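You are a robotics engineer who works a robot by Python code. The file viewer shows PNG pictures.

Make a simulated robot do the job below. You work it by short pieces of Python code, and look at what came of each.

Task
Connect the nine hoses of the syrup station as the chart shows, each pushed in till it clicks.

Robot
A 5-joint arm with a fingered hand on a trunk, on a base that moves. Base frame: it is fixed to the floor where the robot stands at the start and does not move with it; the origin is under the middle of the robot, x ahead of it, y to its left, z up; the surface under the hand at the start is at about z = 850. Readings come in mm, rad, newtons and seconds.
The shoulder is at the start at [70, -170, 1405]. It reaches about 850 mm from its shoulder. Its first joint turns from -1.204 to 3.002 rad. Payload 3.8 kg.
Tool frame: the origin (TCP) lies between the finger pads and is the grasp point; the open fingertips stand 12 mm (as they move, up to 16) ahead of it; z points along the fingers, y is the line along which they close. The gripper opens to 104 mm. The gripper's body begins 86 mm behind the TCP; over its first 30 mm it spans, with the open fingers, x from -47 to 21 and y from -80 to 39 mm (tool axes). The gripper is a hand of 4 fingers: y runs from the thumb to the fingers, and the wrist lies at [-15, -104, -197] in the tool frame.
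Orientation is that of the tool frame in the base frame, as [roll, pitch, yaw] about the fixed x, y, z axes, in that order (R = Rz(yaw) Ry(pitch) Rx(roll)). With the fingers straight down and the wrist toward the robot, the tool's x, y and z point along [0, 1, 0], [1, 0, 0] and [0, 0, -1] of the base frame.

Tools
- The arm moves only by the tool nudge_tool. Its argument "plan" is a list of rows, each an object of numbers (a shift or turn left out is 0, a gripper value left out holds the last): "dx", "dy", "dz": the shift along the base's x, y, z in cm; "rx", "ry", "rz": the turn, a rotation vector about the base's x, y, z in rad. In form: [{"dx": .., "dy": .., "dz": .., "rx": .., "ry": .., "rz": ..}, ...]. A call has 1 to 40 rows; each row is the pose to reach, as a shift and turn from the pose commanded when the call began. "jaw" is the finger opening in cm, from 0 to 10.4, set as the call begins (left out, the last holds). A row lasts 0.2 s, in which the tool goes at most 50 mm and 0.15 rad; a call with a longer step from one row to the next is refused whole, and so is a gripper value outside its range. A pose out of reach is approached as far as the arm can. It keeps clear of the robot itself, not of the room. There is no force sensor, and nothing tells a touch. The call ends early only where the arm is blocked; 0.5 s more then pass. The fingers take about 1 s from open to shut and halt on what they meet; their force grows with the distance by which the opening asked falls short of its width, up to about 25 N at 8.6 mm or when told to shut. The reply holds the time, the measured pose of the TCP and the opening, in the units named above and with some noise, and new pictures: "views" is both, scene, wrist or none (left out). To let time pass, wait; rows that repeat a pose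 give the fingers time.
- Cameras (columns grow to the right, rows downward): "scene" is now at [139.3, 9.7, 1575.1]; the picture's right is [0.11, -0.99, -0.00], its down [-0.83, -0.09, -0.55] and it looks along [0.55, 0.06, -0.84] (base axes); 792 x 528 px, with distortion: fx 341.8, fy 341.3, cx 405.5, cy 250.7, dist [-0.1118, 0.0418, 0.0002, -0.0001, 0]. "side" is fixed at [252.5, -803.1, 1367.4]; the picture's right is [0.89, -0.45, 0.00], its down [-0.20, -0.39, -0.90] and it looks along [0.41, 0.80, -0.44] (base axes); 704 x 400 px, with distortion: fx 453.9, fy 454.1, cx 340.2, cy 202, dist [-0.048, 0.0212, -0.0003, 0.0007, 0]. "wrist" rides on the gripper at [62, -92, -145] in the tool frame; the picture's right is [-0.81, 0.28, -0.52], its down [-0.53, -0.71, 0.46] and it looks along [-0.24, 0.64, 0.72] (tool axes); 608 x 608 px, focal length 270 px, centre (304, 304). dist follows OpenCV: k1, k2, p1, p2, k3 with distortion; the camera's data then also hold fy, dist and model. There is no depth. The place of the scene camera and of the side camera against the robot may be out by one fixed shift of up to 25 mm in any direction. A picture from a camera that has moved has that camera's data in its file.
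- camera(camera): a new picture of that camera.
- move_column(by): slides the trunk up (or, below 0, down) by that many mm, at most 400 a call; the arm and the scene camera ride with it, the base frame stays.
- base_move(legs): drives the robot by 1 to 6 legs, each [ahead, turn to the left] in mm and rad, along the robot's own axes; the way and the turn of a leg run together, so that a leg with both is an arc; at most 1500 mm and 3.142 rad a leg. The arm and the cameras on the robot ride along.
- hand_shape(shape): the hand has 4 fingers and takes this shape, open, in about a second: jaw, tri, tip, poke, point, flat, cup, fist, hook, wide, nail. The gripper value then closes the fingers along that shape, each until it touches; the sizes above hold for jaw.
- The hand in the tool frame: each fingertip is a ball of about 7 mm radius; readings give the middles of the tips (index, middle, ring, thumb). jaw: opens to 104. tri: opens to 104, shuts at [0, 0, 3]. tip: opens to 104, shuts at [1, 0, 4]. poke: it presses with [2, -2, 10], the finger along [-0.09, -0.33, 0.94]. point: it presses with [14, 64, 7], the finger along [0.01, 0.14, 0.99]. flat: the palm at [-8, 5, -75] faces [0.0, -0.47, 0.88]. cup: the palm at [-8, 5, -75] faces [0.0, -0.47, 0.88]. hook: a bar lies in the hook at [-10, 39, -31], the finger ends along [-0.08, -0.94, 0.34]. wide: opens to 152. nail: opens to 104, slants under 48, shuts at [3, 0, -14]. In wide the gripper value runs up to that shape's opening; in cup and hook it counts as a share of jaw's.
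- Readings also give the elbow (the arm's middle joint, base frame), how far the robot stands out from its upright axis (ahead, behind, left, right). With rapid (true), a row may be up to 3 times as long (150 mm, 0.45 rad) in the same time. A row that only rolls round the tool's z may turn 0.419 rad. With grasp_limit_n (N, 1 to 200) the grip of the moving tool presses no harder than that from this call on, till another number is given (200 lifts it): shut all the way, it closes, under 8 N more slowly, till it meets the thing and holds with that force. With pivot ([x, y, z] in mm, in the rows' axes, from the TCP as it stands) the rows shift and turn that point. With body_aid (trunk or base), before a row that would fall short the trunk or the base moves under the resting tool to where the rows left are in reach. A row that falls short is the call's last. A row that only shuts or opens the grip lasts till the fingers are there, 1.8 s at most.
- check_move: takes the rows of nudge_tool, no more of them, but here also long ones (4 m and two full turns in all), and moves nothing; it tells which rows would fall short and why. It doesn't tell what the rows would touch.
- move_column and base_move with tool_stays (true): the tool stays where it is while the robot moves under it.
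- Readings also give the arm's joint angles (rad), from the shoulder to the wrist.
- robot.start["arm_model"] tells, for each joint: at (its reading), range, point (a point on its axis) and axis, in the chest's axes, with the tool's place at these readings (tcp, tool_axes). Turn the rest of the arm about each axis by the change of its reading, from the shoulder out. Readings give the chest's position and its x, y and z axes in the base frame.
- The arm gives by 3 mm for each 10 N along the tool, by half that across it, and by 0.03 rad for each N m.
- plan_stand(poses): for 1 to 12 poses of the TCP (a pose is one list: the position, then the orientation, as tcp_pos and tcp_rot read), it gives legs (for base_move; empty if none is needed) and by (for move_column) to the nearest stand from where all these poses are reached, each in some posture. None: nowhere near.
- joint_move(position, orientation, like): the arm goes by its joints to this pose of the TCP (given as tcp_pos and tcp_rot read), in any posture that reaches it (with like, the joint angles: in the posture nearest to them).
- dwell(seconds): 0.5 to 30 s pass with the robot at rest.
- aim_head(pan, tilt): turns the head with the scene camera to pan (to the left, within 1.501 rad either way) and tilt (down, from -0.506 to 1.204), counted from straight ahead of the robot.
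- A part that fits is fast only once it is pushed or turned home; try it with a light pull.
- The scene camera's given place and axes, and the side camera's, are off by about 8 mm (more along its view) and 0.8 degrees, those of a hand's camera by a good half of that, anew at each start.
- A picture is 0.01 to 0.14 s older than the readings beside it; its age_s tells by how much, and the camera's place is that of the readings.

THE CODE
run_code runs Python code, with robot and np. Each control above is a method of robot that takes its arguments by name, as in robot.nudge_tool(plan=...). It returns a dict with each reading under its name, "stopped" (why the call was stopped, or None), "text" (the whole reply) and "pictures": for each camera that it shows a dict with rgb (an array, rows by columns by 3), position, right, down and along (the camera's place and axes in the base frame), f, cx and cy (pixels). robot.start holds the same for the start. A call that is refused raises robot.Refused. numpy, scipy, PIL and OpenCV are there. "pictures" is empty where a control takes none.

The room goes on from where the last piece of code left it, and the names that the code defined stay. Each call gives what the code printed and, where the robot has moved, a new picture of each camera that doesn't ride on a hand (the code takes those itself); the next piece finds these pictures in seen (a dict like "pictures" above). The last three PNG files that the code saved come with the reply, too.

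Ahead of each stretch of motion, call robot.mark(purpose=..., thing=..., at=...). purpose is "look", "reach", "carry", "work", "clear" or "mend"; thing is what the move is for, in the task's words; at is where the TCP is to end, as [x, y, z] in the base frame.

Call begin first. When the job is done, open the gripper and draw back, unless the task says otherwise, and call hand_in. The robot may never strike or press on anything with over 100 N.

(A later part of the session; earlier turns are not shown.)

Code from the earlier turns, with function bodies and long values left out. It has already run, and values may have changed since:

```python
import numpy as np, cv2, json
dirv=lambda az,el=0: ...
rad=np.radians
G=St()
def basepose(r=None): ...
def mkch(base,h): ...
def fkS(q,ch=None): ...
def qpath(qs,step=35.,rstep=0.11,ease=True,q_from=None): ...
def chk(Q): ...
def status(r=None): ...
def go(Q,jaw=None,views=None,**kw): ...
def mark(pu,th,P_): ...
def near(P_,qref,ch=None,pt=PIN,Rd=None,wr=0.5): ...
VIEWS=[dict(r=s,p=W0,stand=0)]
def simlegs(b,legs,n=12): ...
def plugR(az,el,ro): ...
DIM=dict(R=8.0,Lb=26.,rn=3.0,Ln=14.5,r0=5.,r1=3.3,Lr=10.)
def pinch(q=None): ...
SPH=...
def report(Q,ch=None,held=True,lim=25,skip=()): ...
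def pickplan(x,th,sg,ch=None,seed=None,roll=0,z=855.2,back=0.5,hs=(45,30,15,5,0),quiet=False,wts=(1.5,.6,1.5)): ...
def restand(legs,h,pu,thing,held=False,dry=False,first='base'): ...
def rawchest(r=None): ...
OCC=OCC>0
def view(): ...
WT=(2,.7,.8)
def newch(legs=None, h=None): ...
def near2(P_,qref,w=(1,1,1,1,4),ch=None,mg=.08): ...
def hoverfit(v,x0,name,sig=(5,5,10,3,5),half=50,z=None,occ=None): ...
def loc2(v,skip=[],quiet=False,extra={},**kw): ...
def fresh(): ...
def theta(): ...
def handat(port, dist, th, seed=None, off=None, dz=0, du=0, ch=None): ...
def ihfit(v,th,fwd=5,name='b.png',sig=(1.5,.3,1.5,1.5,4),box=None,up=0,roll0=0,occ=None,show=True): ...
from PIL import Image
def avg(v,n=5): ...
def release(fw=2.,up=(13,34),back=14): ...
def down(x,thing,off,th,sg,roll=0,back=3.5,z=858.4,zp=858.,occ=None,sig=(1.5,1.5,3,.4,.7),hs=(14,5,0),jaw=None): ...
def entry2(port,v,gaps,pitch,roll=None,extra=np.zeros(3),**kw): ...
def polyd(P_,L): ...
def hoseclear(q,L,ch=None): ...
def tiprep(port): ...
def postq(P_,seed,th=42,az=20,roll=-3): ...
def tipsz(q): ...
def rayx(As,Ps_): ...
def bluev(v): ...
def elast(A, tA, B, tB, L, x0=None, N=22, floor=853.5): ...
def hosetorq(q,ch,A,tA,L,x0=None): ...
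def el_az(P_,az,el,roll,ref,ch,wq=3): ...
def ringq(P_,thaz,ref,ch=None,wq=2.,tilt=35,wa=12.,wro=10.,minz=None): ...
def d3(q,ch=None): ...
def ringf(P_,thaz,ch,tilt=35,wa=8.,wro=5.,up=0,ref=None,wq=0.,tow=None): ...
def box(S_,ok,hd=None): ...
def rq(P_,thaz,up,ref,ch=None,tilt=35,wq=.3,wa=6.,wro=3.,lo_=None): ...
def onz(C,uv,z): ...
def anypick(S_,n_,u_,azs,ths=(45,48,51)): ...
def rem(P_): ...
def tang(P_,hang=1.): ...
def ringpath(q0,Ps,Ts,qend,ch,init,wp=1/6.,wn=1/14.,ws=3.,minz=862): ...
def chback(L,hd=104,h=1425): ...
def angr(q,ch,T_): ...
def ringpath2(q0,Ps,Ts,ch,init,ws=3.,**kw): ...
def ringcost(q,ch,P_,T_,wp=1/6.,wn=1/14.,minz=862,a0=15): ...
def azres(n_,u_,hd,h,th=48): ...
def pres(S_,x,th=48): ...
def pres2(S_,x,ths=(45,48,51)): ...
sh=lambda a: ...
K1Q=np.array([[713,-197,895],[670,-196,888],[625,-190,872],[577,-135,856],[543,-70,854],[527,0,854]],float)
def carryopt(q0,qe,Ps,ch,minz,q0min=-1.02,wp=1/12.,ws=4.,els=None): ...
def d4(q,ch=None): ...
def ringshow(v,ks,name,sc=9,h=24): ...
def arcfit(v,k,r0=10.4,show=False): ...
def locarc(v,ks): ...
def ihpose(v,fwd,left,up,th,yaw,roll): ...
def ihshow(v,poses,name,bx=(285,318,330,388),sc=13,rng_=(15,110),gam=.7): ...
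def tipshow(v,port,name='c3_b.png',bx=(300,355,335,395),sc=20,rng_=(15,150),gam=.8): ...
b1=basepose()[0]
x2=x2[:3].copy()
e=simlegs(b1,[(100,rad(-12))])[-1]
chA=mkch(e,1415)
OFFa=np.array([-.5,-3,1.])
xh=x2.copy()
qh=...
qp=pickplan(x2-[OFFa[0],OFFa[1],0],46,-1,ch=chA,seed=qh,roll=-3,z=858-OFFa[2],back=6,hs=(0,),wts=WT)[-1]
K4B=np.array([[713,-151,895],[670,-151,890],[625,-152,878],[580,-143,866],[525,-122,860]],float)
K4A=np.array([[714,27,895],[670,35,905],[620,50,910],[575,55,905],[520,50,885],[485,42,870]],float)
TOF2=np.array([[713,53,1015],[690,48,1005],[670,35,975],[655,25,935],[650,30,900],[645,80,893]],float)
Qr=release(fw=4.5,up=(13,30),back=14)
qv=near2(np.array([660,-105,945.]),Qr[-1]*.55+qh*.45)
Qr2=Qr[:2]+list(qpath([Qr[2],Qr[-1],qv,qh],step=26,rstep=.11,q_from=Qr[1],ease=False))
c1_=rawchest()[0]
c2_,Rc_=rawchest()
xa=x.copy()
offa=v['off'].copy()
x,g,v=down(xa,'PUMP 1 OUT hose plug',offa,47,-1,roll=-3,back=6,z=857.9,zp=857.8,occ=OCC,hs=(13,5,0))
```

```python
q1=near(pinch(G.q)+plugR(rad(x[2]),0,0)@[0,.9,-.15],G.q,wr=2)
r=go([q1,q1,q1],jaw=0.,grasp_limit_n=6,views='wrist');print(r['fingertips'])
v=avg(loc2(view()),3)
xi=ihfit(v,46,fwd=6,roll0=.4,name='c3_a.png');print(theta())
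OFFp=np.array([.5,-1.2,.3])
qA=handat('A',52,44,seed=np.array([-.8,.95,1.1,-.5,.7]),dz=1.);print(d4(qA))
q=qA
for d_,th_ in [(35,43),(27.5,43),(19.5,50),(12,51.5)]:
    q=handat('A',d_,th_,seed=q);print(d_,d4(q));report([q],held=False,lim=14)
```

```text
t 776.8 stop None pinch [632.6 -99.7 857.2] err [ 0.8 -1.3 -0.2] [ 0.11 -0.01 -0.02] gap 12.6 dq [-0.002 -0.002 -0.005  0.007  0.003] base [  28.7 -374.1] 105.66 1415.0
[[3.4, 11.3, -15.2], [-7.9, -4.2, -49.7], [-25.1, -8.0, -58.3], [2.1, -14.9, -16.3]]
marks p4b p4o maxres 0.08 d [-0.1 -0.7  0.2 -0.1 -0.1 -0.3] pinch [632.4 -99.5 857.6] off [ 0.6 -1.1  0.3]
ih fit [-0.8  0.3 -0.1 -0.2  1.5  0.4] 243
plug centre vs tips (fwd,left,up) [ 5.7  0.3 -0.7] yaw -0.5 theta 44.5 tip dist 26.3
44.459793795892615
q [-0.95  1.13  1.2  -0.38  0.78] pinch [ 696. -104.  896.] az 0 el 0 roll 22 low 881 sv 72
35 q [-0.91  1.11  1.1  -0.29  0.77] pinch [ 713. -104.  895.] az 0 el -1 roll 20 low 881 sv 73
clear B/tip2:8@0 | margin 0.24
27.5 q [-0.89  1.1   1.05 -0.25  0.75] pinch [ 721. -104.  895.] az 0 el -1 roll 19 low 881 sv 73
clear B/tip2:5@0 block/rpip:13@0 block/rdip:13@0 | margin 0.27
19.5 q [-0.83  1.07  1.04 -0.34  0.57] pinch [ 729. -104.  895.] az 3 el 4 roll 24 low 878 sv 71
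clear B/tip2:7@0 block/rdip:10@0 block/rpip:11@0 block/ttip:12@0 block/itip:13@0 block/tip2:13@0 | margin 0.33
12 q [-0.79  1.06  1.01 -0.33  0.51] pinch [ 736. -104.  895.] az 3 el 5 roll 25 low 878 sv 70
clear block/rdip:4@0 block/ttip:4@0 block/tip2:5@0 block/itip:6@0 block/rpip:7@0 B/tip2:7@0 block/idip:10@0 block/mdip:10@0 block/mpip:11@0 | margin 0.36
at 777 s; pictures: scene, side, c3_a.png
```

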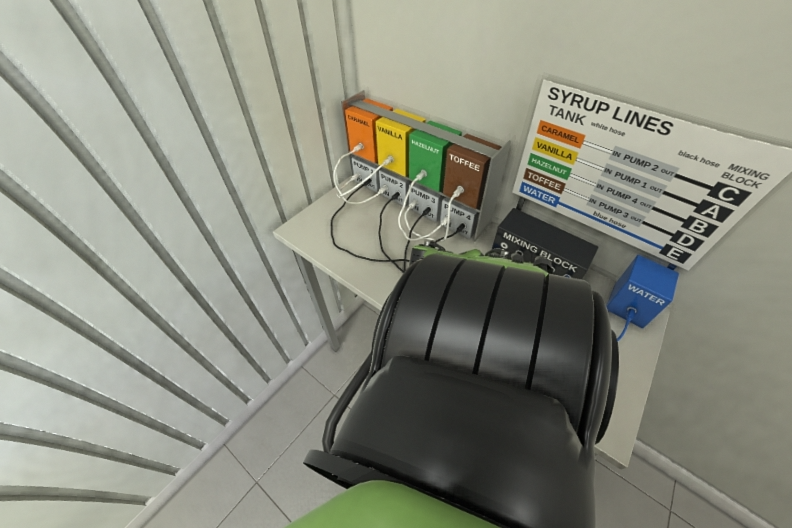

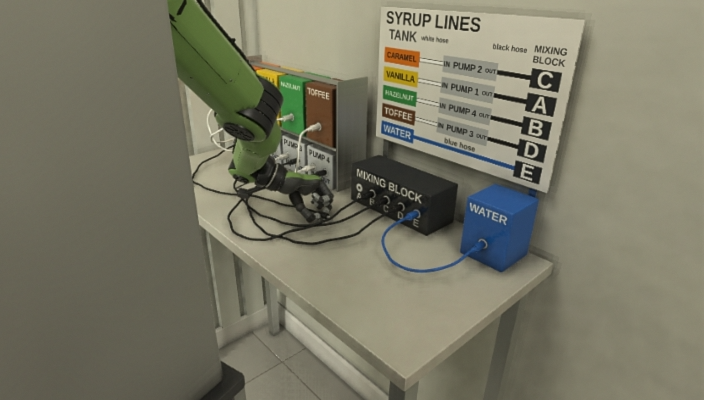

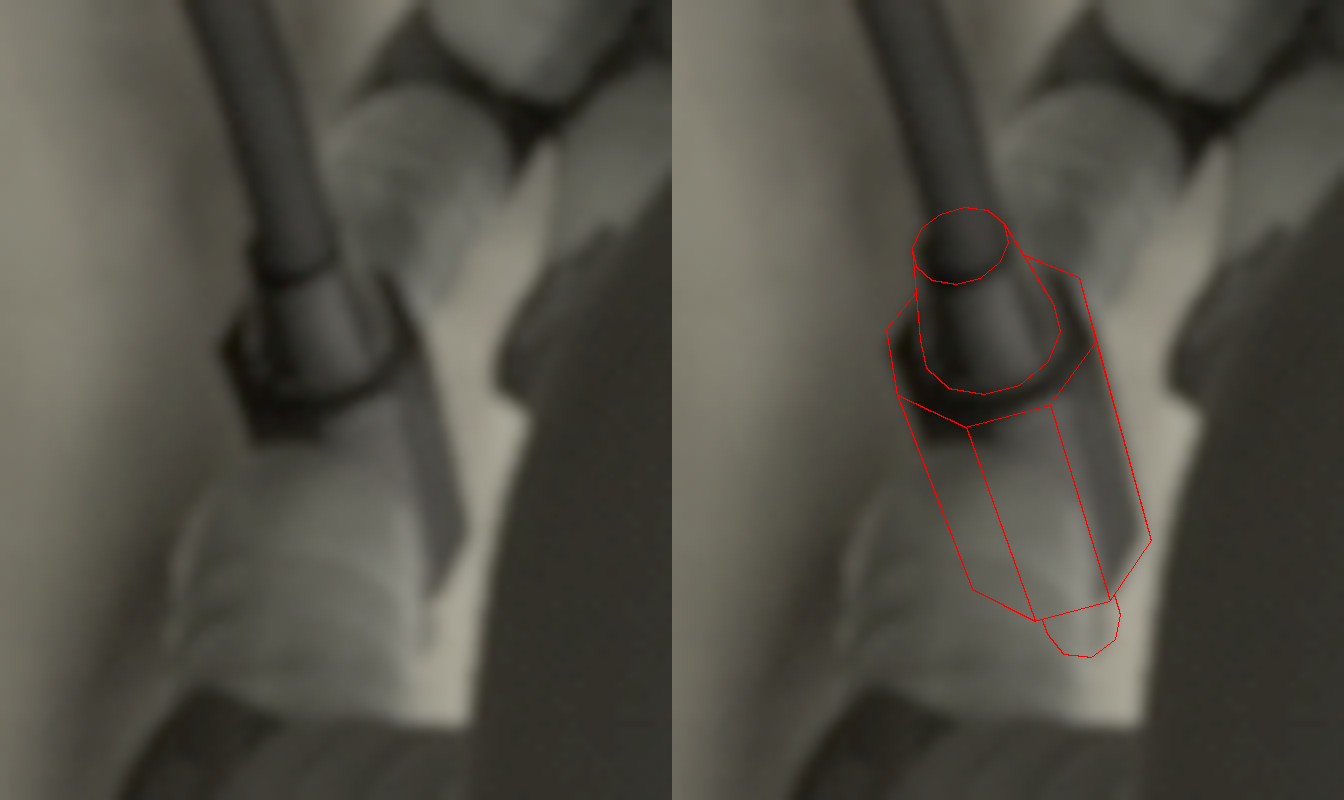

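```python
vpick=v;cpick=(G.c.copy(),G.Rp.copy())
qA=handat('A',52,43,seed=qA,dz=1.)
Ps=np.array([(634,-90,874),(645,-84,888),(662,-87,897),(680,-96,899)],float)
Kc=carryopt(G.q,qA,Ps,G.ch,[860,872,880,880],els=[4,6,5,2],wp=1/5.)
ql=near(pinch(G.q)+[0,2,6],G.q,wr=2)
Qc=qpath([ql]+list(Kc)+[qA],step=18,rstep=.08);print(len(Qc),chk(Qc));report(Qc)
for q in Qc:
    p_,R=fkS(q);print(d4(q),[hoseclear(q,L_) for L_ in (K4B,K4A)],int(polyd((p_+R@G.tip)[None],K4B)[0]-6))
```

```text
21 every row is in reach
clear table/tip2:5@0 table/itip:6@0 table/ttip:6@0 table/plug:6@0 B/tip2:10@20 table/idip:11@0 table/ntip:14@0 table/imid:18@0 block/ntip:19@20 B/ttip:25@20 | margin 0.19
q [-0.16  0.78  0.87 -1.42  1.19] pinch [632. -97. 863.] az -78 el 2 roll -3 low 854 sv 77 [(31, 'tip2'), (18, 'cam')] 22
q [-0.19  0.79  0.92 -1.42  1.18] pinch [632. -89. 868.] az -75 el 1 roll -3 low 859 sv 80 [(37, 'tip2'), (23, 'cam')] 27
q [-0.24  0.8   0.99 -1.4   1.15] pinch [633. -87. 870.] az -70 el 2 roll -2 low 862 sv 83 [(37, 'tip2'), (31, 'cam')] 29
q [-0.29  0.81  1.04 -1.38  1.12] pinch [633. -88. 871.] az -66 el 3 roll 0 low 863 sv 86 [(34, 'tip2'), (40, 'cam')] 28
q [-0.34  0.82  1.09 -1.35  1.1 ] pinch [634. -90. 873.] az -62 el 3 roll 0 low 865 sv 88 [(31, 'tip2'), (50, 'cam')] 27
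q [-0.39  0.84  1.14 -1.32  1.07] pinch [635. -90. 876.] az -58 el 4 roll 1 low 868 sv 89 [(30, 'tip2'), (57, 'imcp')] 28
q [-0.43  0.86  1.19 -1.29  1.05] pinch [638. -88. 880.] az -53 el 4 roll 2 low 871 sv 90 [(31, 'tip2'), (56, 'imcp')] 31
q [-0.48  0.88  1.22 -1.25  1.03] pinch [640. -85. 883.] az -49 el 4 roll 3 low 874 sv 90 [(33, 'tip2'), (55, 'imcp')] 35
q [-0.52  0.9   1.26 -1.2   1.01] pinch [643. -84. 886.] az -45 el 5 roll 4 low 877 sv 89 [(34, 'tip2'), (56, 'imcp')] 38
q [-0.57  0.93  1.28 -1.15  0.99] pinch [648. -85. 889.] az -40 el 5 roll 5 low 880 sv 87 [(34, 'tip2'), (55, 'ipip')] 38
q [-0.62  0.95  1.3  -1.09  0.98] pinch [652. -85. 892.] az -36 el 5 roll 6 low 883 sv 84 [(33, 'tip2'), (55, 'ipip')] 40
q [-0.67  0.98  1.32 -1.03  0.97] pinch [656. -86. 895.] az -32 el 5 roll 8 low 885 sv 81 [(32, 'tip2'), (55, 'ipip')] 42
q [-0.72  1.01  1.33 -0.97  0.96] pinch [660. -86. 896.] az -27 el 5 roll 9 low 886 sv 78 [(30, 'tip2'), (55, 'ipip')] 43
q [-0.77  1.03  1.33 -0.9   0.95] pinch [665. -88. 898.] az -23 el 5 roll 11 low 887 sv 75 [(28, 'tip2'), (57, 'ipip')] 44
q [-0.81  1.06  1.32 -0.82  0.93] pinch [671. -91. 899.] az -19 el 4 roll 13 low 888 sv 72 [(25, 'tip2'), (59, 'ipip')] 43
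q [-0.86  1.08  1.31 -0.74  0.92] pinch [677. -94. 900.] az -15 el 4 roll 15 low 888 sv 69 [(22, 'tip2'), (62, 'ipip')] 42
q [-0.89  1.1   1.3  -0.66  0.9 ] pinch [680. -96. 899.] az -11 el 2 roll 16 low 886 sv 68 [(20, 'tip2'), (65, 'ipip')] 42
q [-0.92  1.12  1.27 -0.57  0.88] pinch [683. -97. 897.] az -7 el 1 roll 18 low 884 sv 69 [(18, 'tip2'), (67, 'ipip')] 43
q [-0.94  1.13  1.24 -0.47  0.85] pinch [ 689. -101.  897.] az -4 el 0 roll 20 low 882 sv 70 [(15, 'tip2'), (71, 'ipip')] 42
q [-0.96  1.13  1.21 -0.4   0.82] pinch [ 694. -103.  896.] az -1 el 0 roll 21 low 882 sv 72 [(13, 'tip2'), (74, 'ipip')] 43
q [-0.96  1.13  1.19 -0.37  0.81] pinch [ 696. -104.  896.] az 0 el -1 roll 21 low 881 sv 73 [(12, 'tip2'), (75, 'ipip')] 43
at 777 s; pictures: scene, side
```

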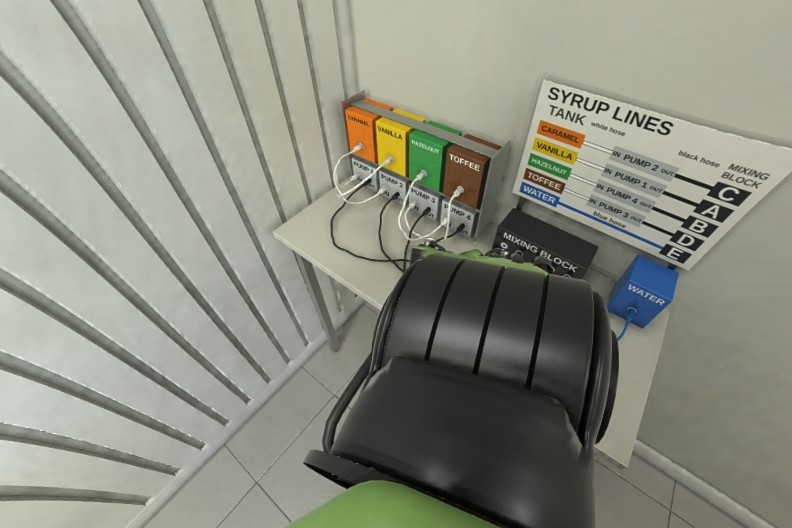

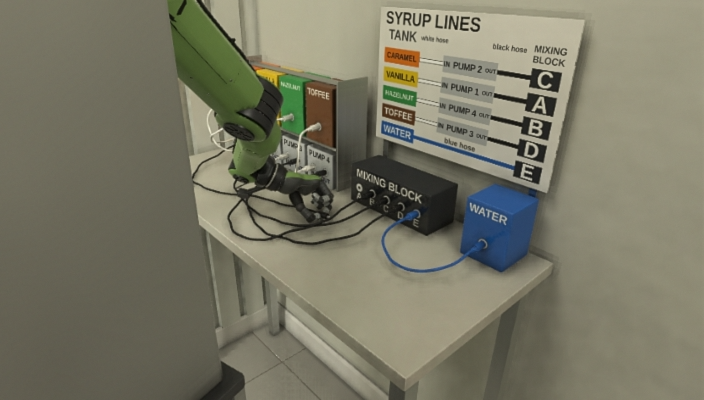

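```python
mark('carry','PUMP 1 OUT hose plug to A',fkS(qA)[0])
r=go(Qc,grasp_limit_n=13,views='wrist');print(r['fingertips'])
v=avg(view(),5);Image.fromarray(v['C']['rgb']).resize((1216,1216),Image.BICUBIC).save('c3_w.png')
v=locarc(v,['B','C'])
xi=ihfit(v,43,fwd=5.3,roll0=.4,name='c3_b.png');print(theta());tiprep('A')
pfit=(G.c.copy(),G.Rp.copy())
ihshow(v,[pfit],'c3_a.png',sc=12)
```

```text
t 781.4 stop None pinch [ 695.1 -105.4  896.6] err [-1.4 -1.6  0.6] [-0.04  0.23 -0.04] gap 10.4 dq [ 0.    -0.006 -0.002  0.004 -0.002] base [  28.7 -374.1] 105.66 1415.0
[[4.3, 12.3, -12.6], [-7.7, -3.3, -58.4], [-24.3, -4.6, -65.4], [2.8, -14.2, -15.1]]
B 49 [ 0.12 -1.06 10.33] rms 0.11
C 47 [-0.16 -0.78 10.23] rms 0.1
marks B C p3b maxres 0.13 d [ 1.4  0.1  0.4  1.5  0.1 -2.7] pinch [ 696.2 -104.3  896. ] off [-0.3 -0.5  0. ]
ih fit [-0.1 -0.1  0.5 -2.4  1.3  0.4] 153
plug centre vs tips (fwd,left,up) [ 5.3 -0.6  0.8] yaw -1.9 theta 41.3 tip dist 26.7
41.34592032345191
tip-port [-19.8  -0.7   2.3] yaw,el [-2.2  2.3]
at 784 s; pictures: scene, side, c3_w.png, c3_b.png, c3_a.png
```

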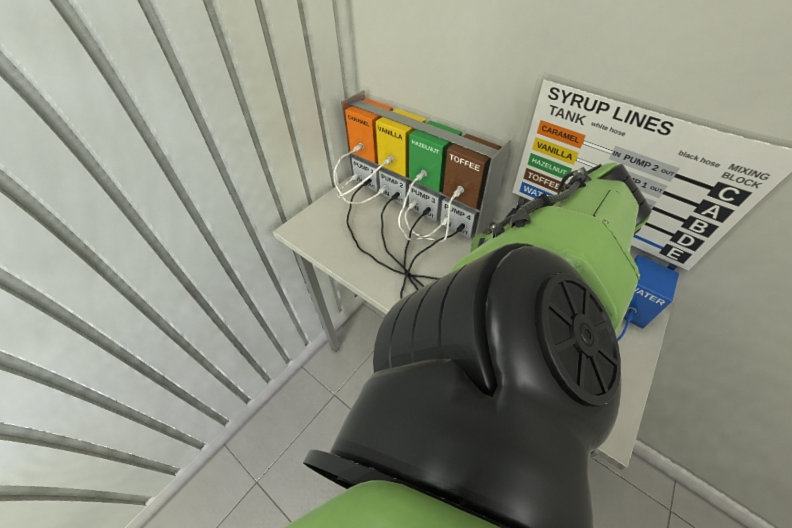

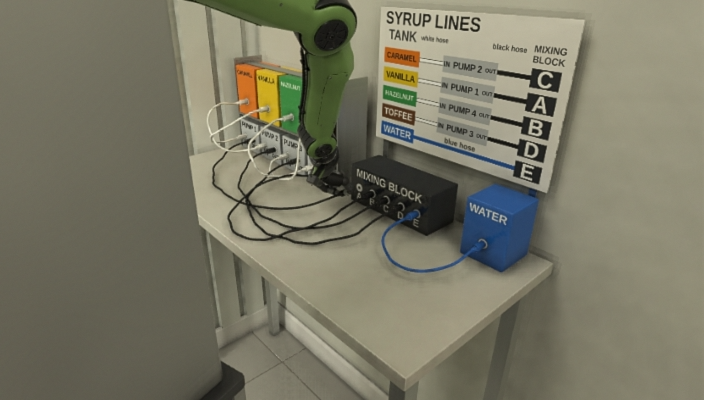

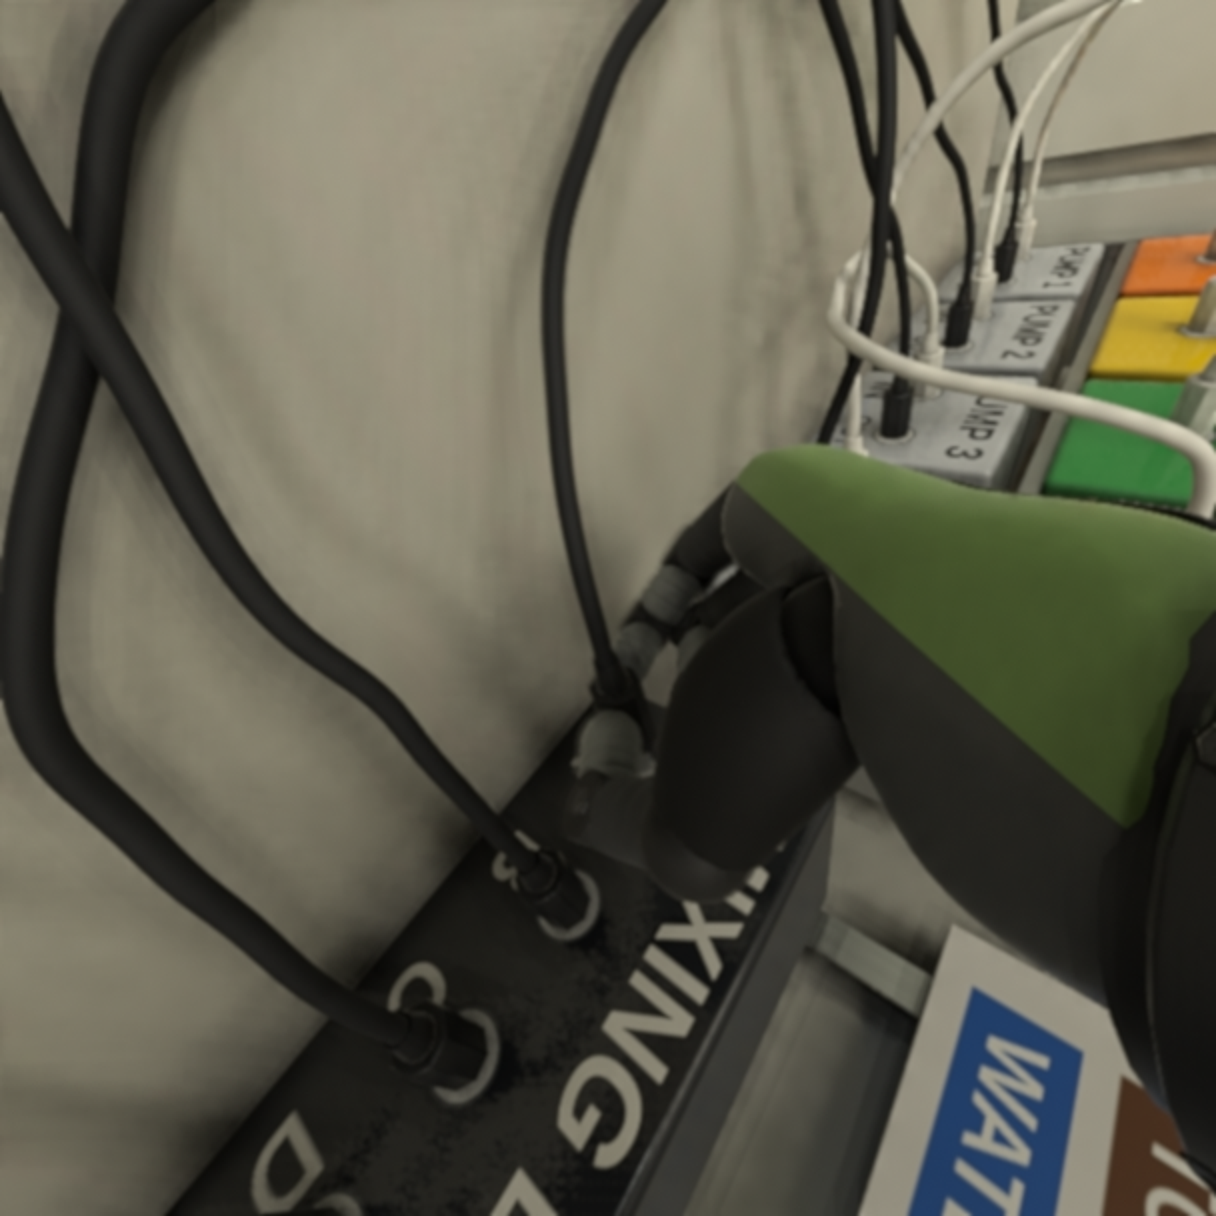

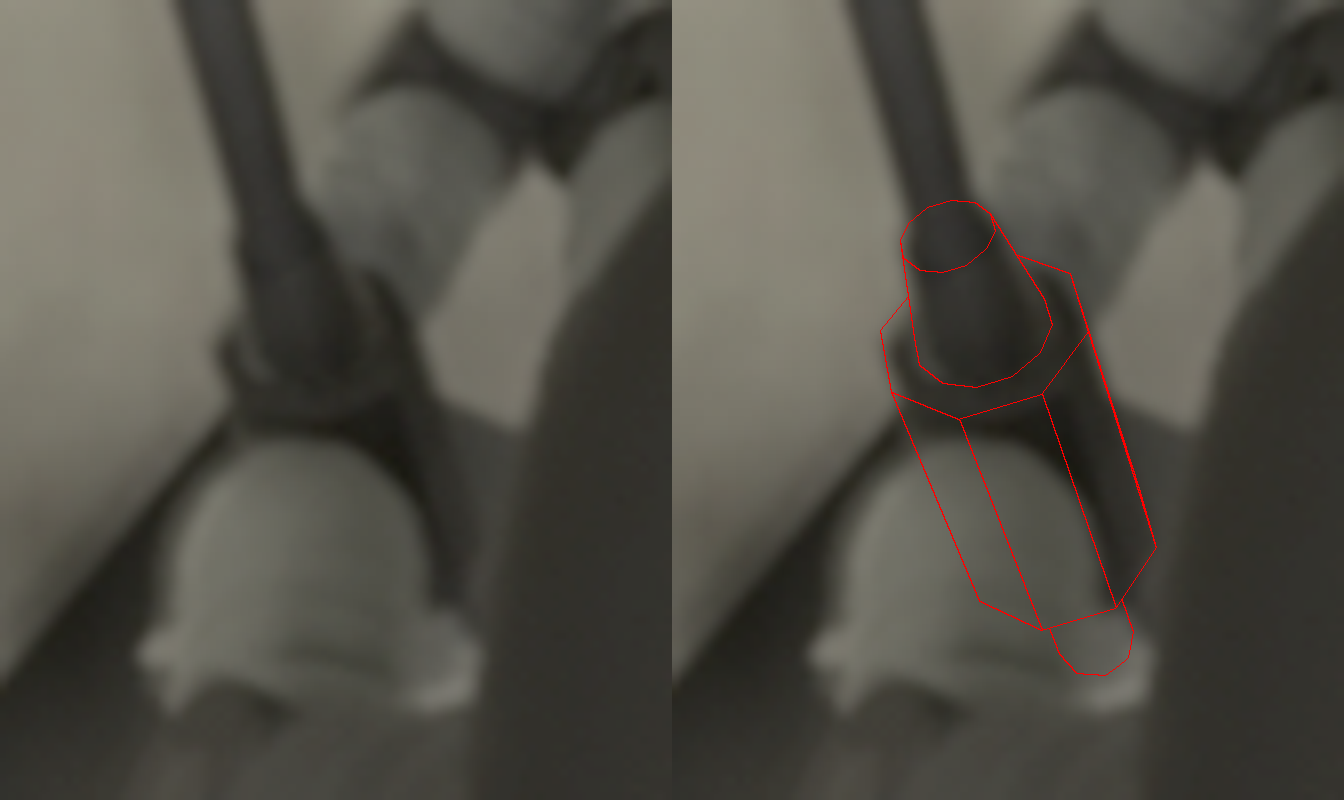

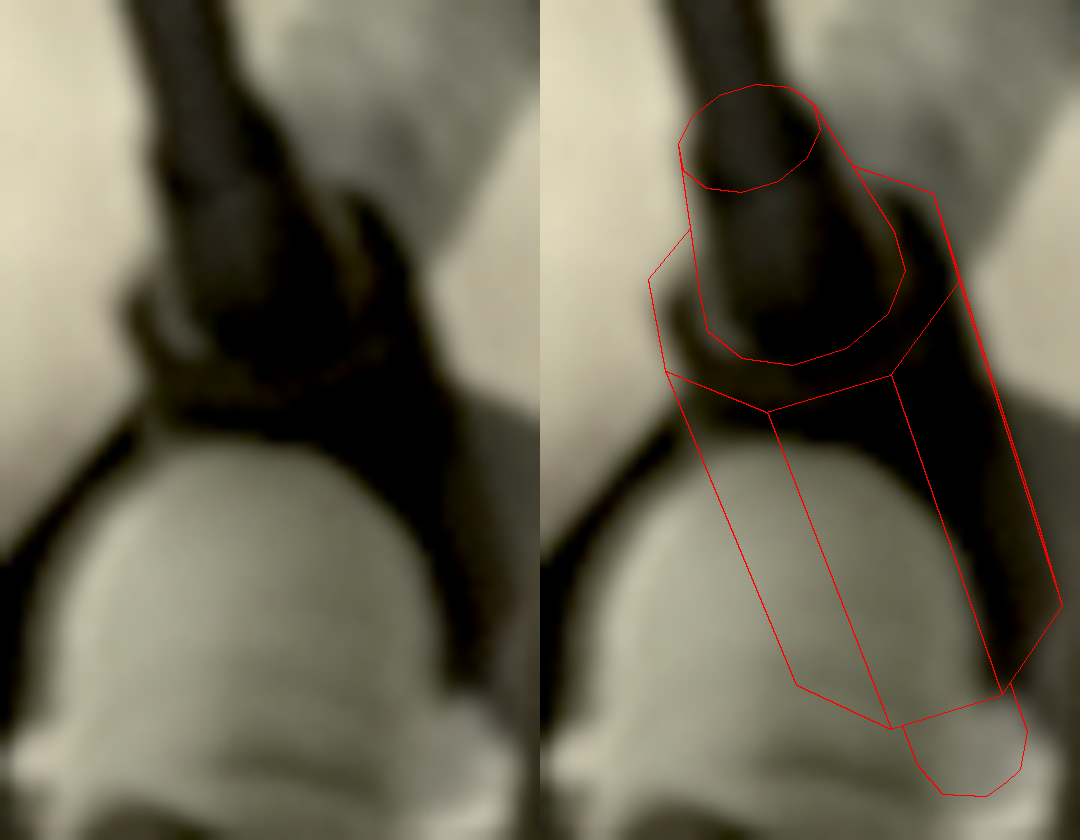

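```python
Qe=entry2('A',v,[13,8,4.5,2.5],-.3,wr=0,yaw=-.8);print(chk(Qe));report(Qe,skip=('A',),lim=12)
mark('work','PUMP 1 OUT hose plug into A',fkS(Qe[-1])[0])
r=go(Qe,views='wrist');print(r['fingertips'])
v=locarc(avg(view(),5),['B','C']);tiprep('A')
ihshow(v,[(G.c,G.Rp)],'c3_a.png',sc=12);tipshow(v,'A')
```

```text
13 [-0.94  1.13  1.14 -0.29  0.79] yaw,pitch [-0.8  1. ] roll 21.2
8 [-0.94  1.13  1.1  -0.23  0.8 ] yaw,pitch [-0.8 -0.3] roll 20.3
4.5 [-0.93  1.12  1.08 -0.21  0.79] yaw,pitch [-0.8 -0.3] roll 20.0
2.5 [-0.92  1.12  1.07 -0.2   0.79] yaw,pitch [-0.8 -0.3] roll 19.9
every row is in reach
clear block/ntip:1@3 B/tip2:7@3 | margin 0.21
t 788.3 stop None pinch [ 713.9 -105.7  894.9] err [ 0.2 -1.9 -0.2] [-0.01 -0.12 -0.39] gap 10.8 dq [ 0.006 -0.009 -0.005 -0.004 -0.006] base [  28.7 -374.1] 105.66 1415.0
[[2.2, 12.6, -13.0], [-7.7, -3.3, -58.4], [-24.8, -4.3, -65.6], [3.3, -13.9, -15.4]]
B 34 [-0.22 -0.08 10.26] rms 0.1
C 43 [-0.25  0.05 10.13] rms 0.11
marks B C p3b maxres 0.11 d [ 0.7 -0.1 -0.2  0.3  0.1 -0.9] pinch [ 713.5 -104.6  894.7] off [-0.2 -0.7 -0.4]
tip-port [-2.4 -0.3 -0.3] yaw,el [-1.  0.]
at 791 s; pictures: scene, side, c3_a.png, c3_b.png
```

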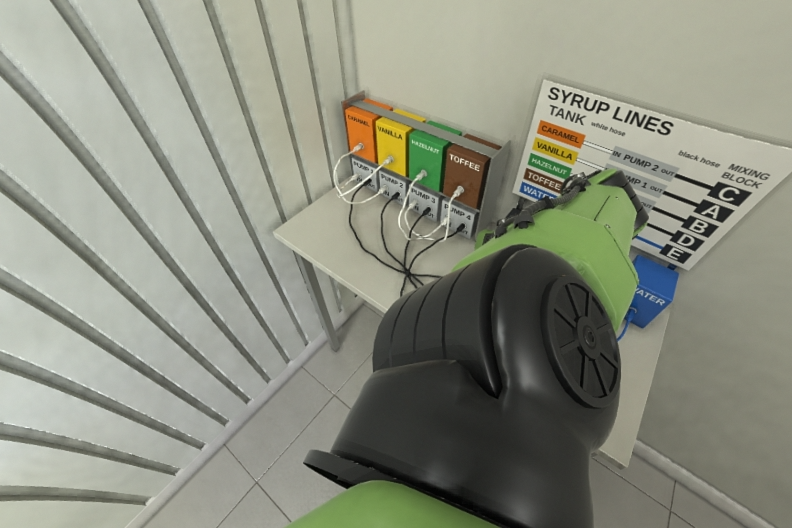

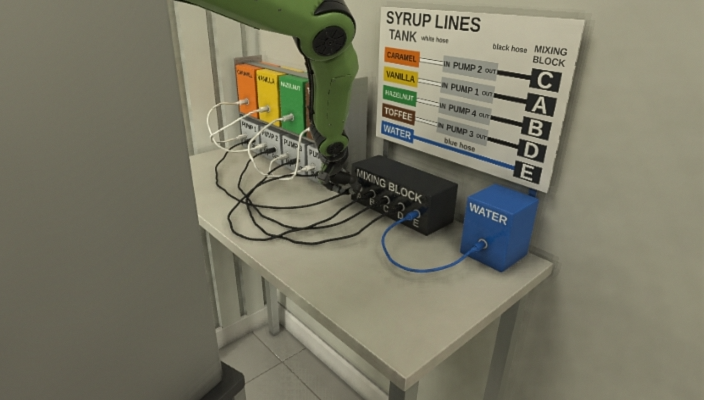

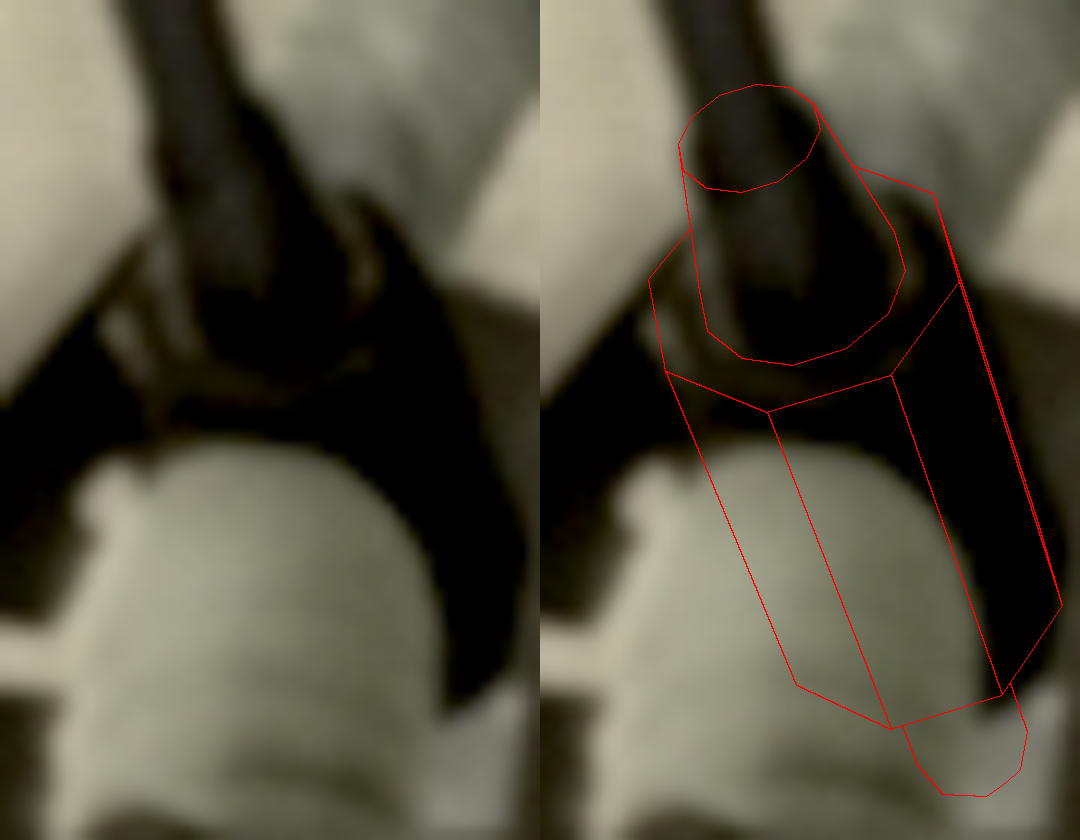

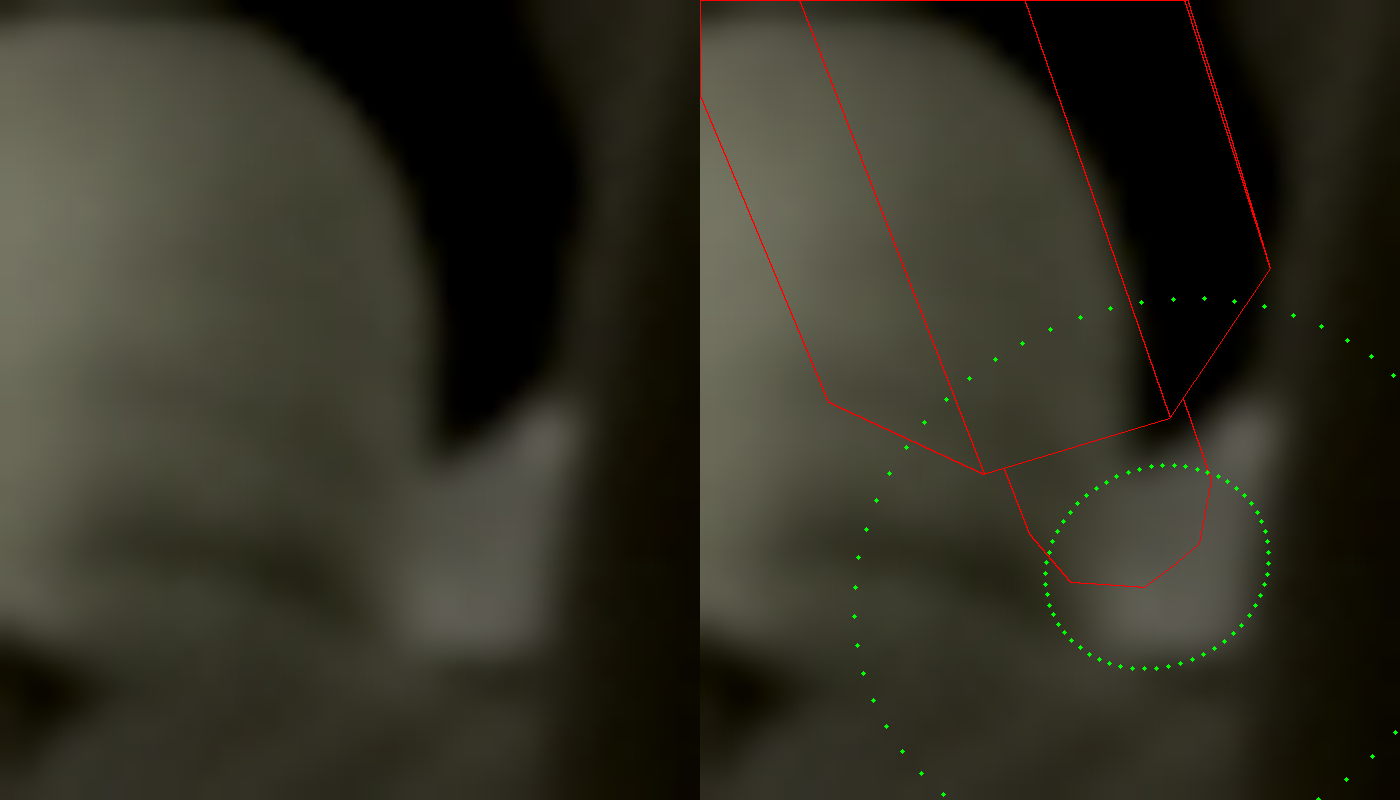

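```python
vA0=v;pold=(G.c.copy(),G.Rp.copy())
G.r=dict(G.r);G.r['pictures']={'wrist':robot.camera(camera='wrist')['pictures']['wrist']}
v=locarc(avg(view(),3),['B','C'])
xi=ihfit(v,41,fwd=5.3,roll0=.3,name='c3_b.png',sig=(1.5,.5,1.5,4,4));print(theta());tiprep('A')
def raw(vs,name,bx=(285,310,335,395),sc=11,rng_=(10,90),gam=.6):
    Image.fromarray(np.hstack([np.array(Image.fromarray((np.clip((v_['avg']-rng_[0])/(rng_[1]-rng_[0]),0,1)**gam*255).astype(np.uint8)).crop(bx).resize(((bx[2]-bx[0])*sc,(bx[3]-bx[1])*sc),Image.BICUBIC)) for v_ in vs])).save(name)
vA1=[w for w in VIEWS if 'avg' in w][-3]
raw([vA1,vA0,v],'c3_a.png')
Image.fromarray(v['p']['rgb']).resize((1216,1216),Image.BICUBIC).save('c3_w.png')
```

```text
B 32 [-0.22 -0.1  10.29] rms 0.1
C 42 [-0.29  0.05 10.12] rms 0.11
marks B C p3b maxres 0.12 d [ 0.8 -0.  -0.3  0.4  0.  -0.6] pinch [ 713.6 -104.6  894.7] off [-0.1 -0.7 -0.4]
ih fit [-0.6 -0.2  0.3 -4.2  6.5  0.4] 94
plug centre vs tips (fwd,left,up) [ 4.7 -0.8  0.2] yaw -1.5 theta 34.0 tip dist 26.6
34.00811782848549
tip-port [-3.  -0.6  4.4] yaw,el [-1.7  8. ]
at 796 s; pictures: c3_b.png, c3_a.png, c3_w.png
```

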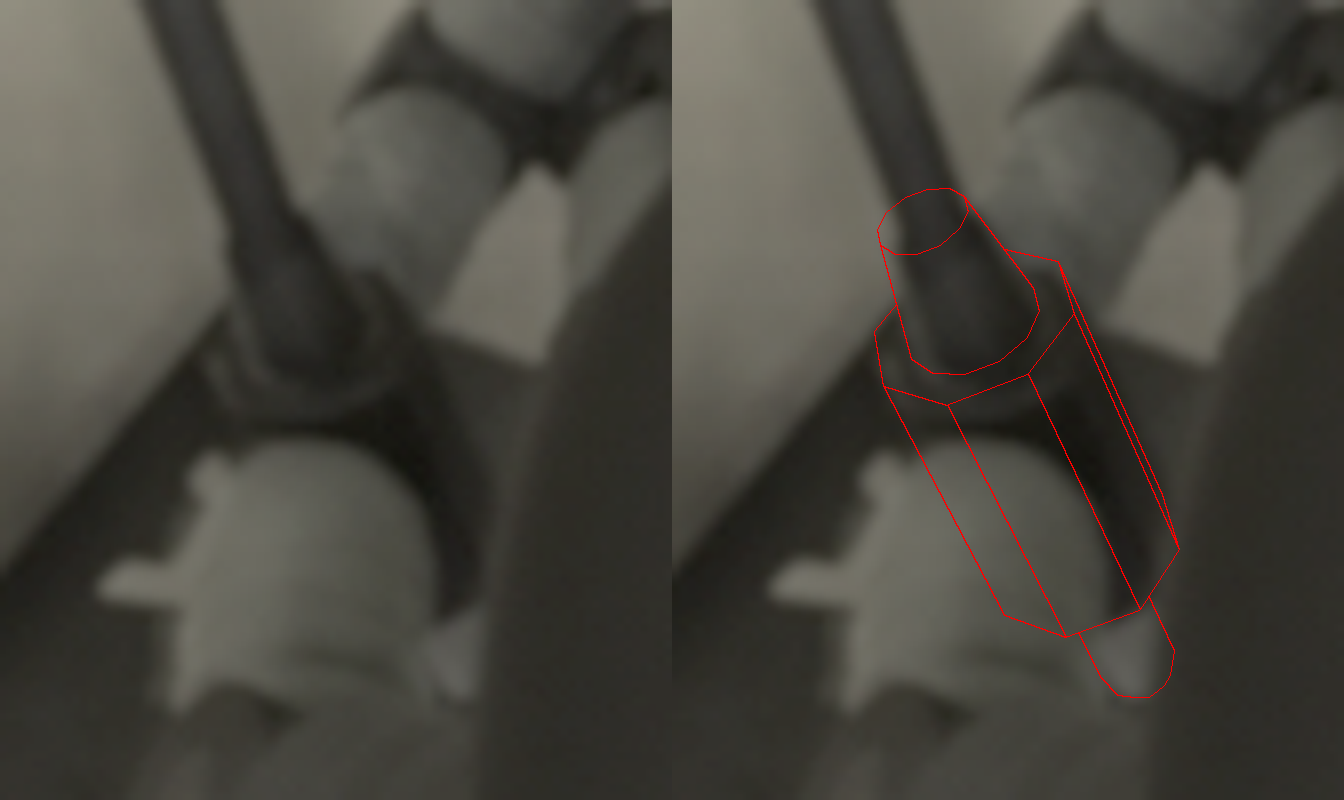

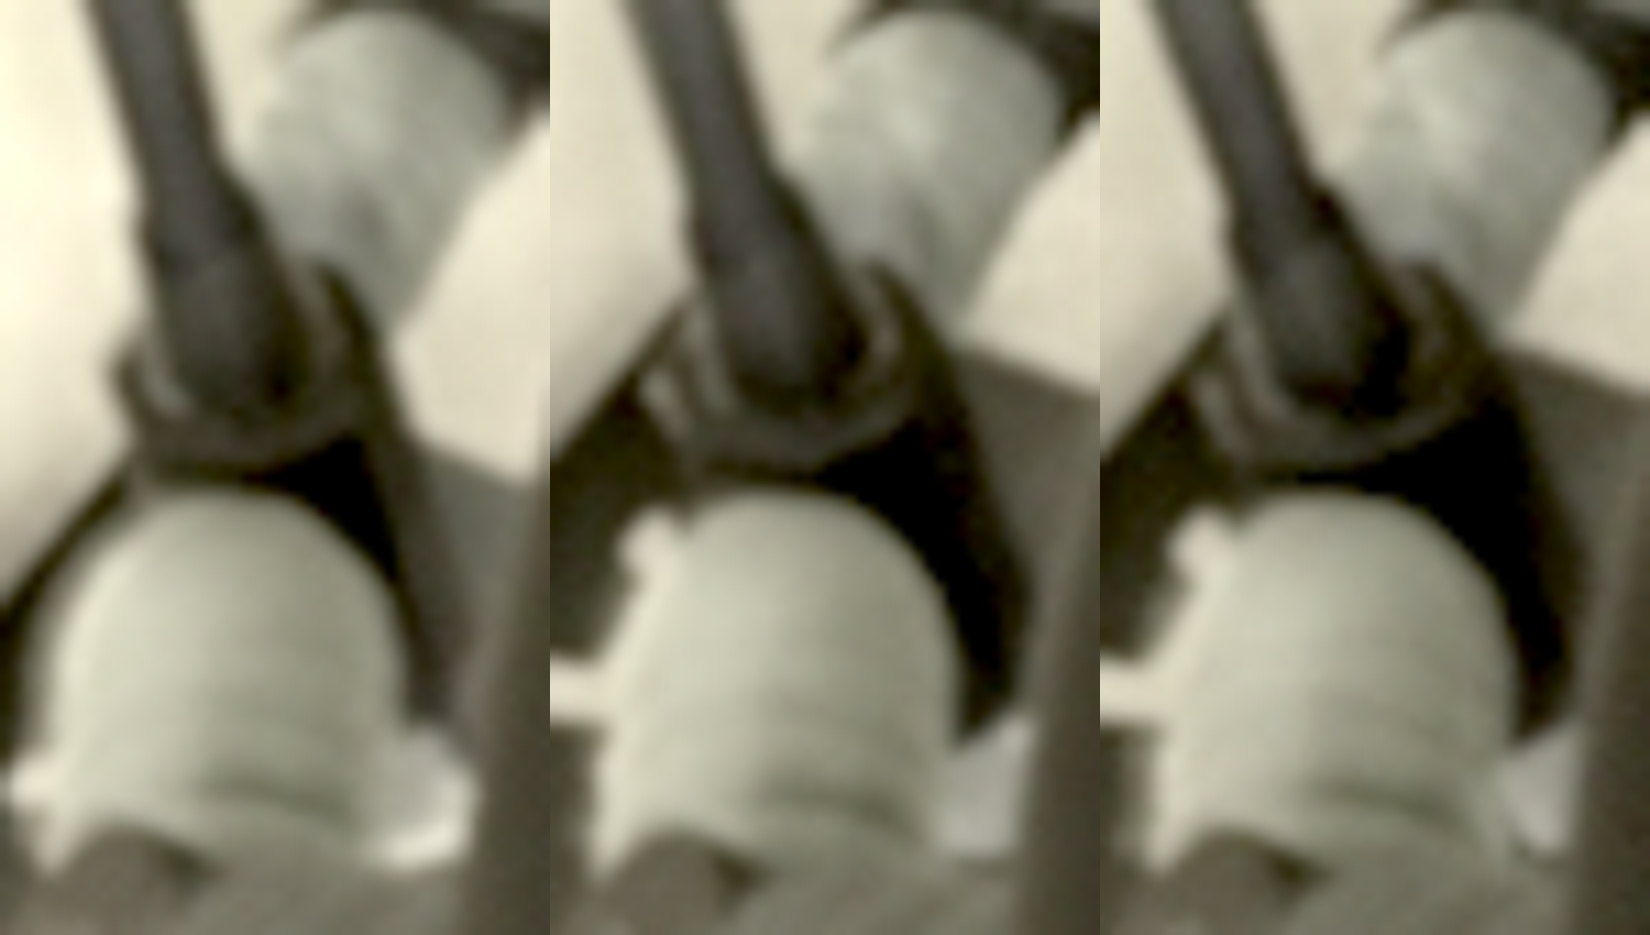

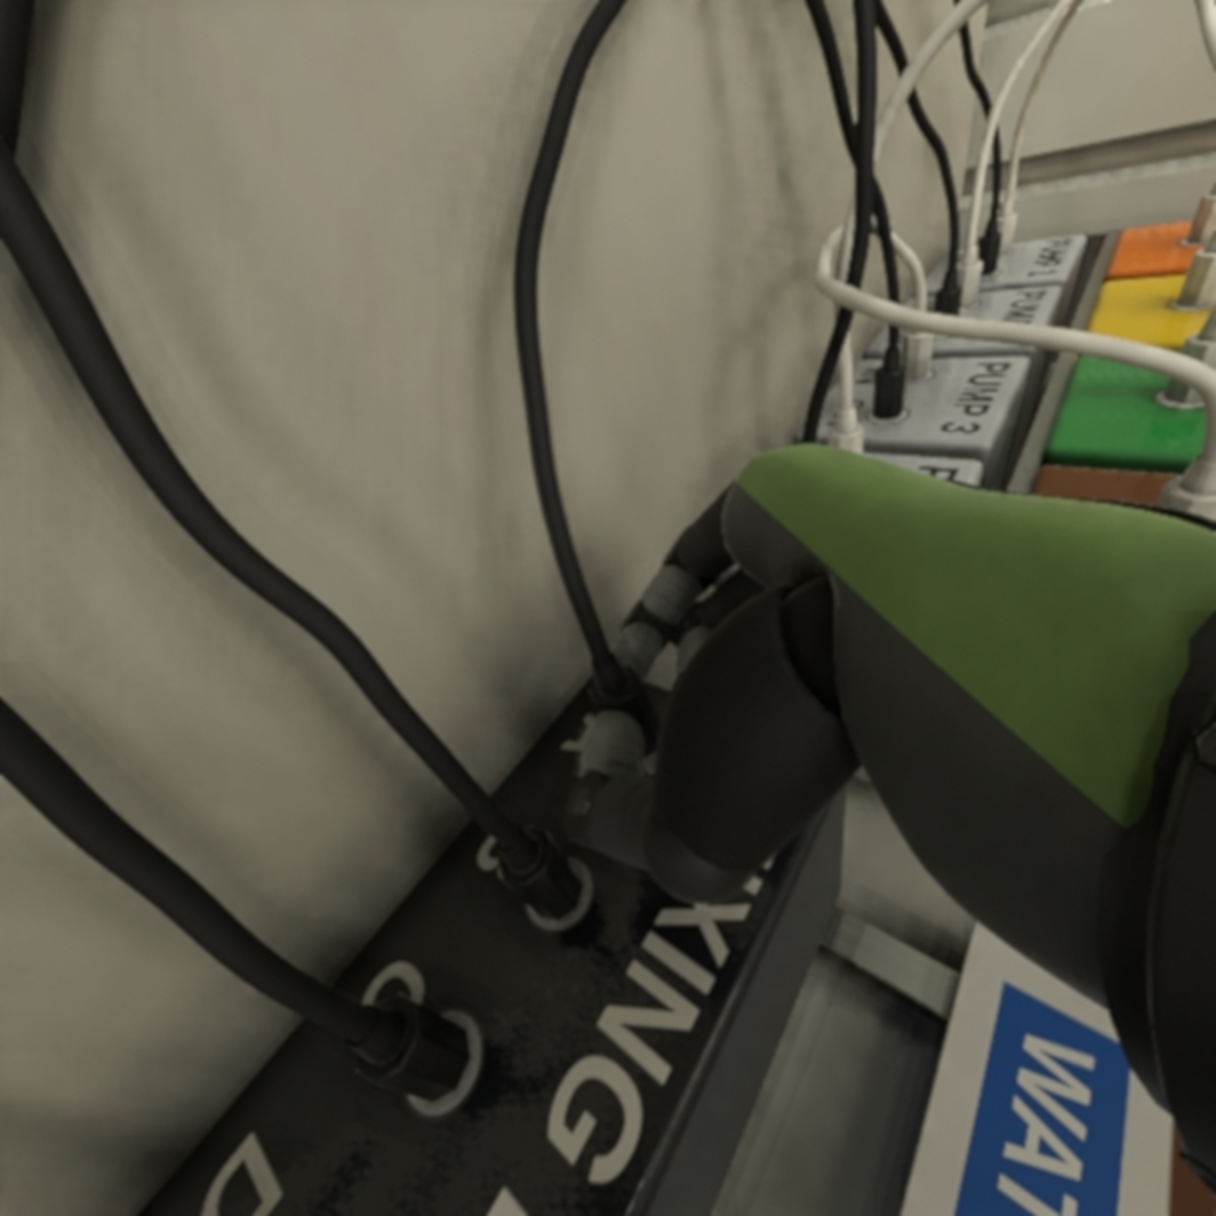

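```python
vA2=v
print(DIM)
def show2(v,poses,name,bx=(288,320,332,392),sc=12,rng_=(18,85),gam=.7): ihshow(v,poses,name,bx=bx,sc=sc,rng_=rng_,gam=gam)
pA=ihpose(v,5.8,-.5,1.0,35,-3.,.4);pB=ihpose(v,5.5,-.8,1.4,36.5,-2.,.4)
show2(v,[pA,pB],'c3_a.png')
show2(vA0,[ihpose(v,5.5,-.5,1.0,39,-3.,.4),ihpose(v,5.5,-.8,1.2,38,-2.,.4)],'c3_b.png')
show2(vA1,[pold],'c3_g.png')
```

```text
{'R': 7.7, 'Lb': 25.5, 'rn': 3.1, 'Ln': 15.8, 'r0': 5.0, 'r1': 3.3, 'Lr': 10.0}
at 796 s; pictures: c3_a.png, c3_b.png, c3_g.png
```

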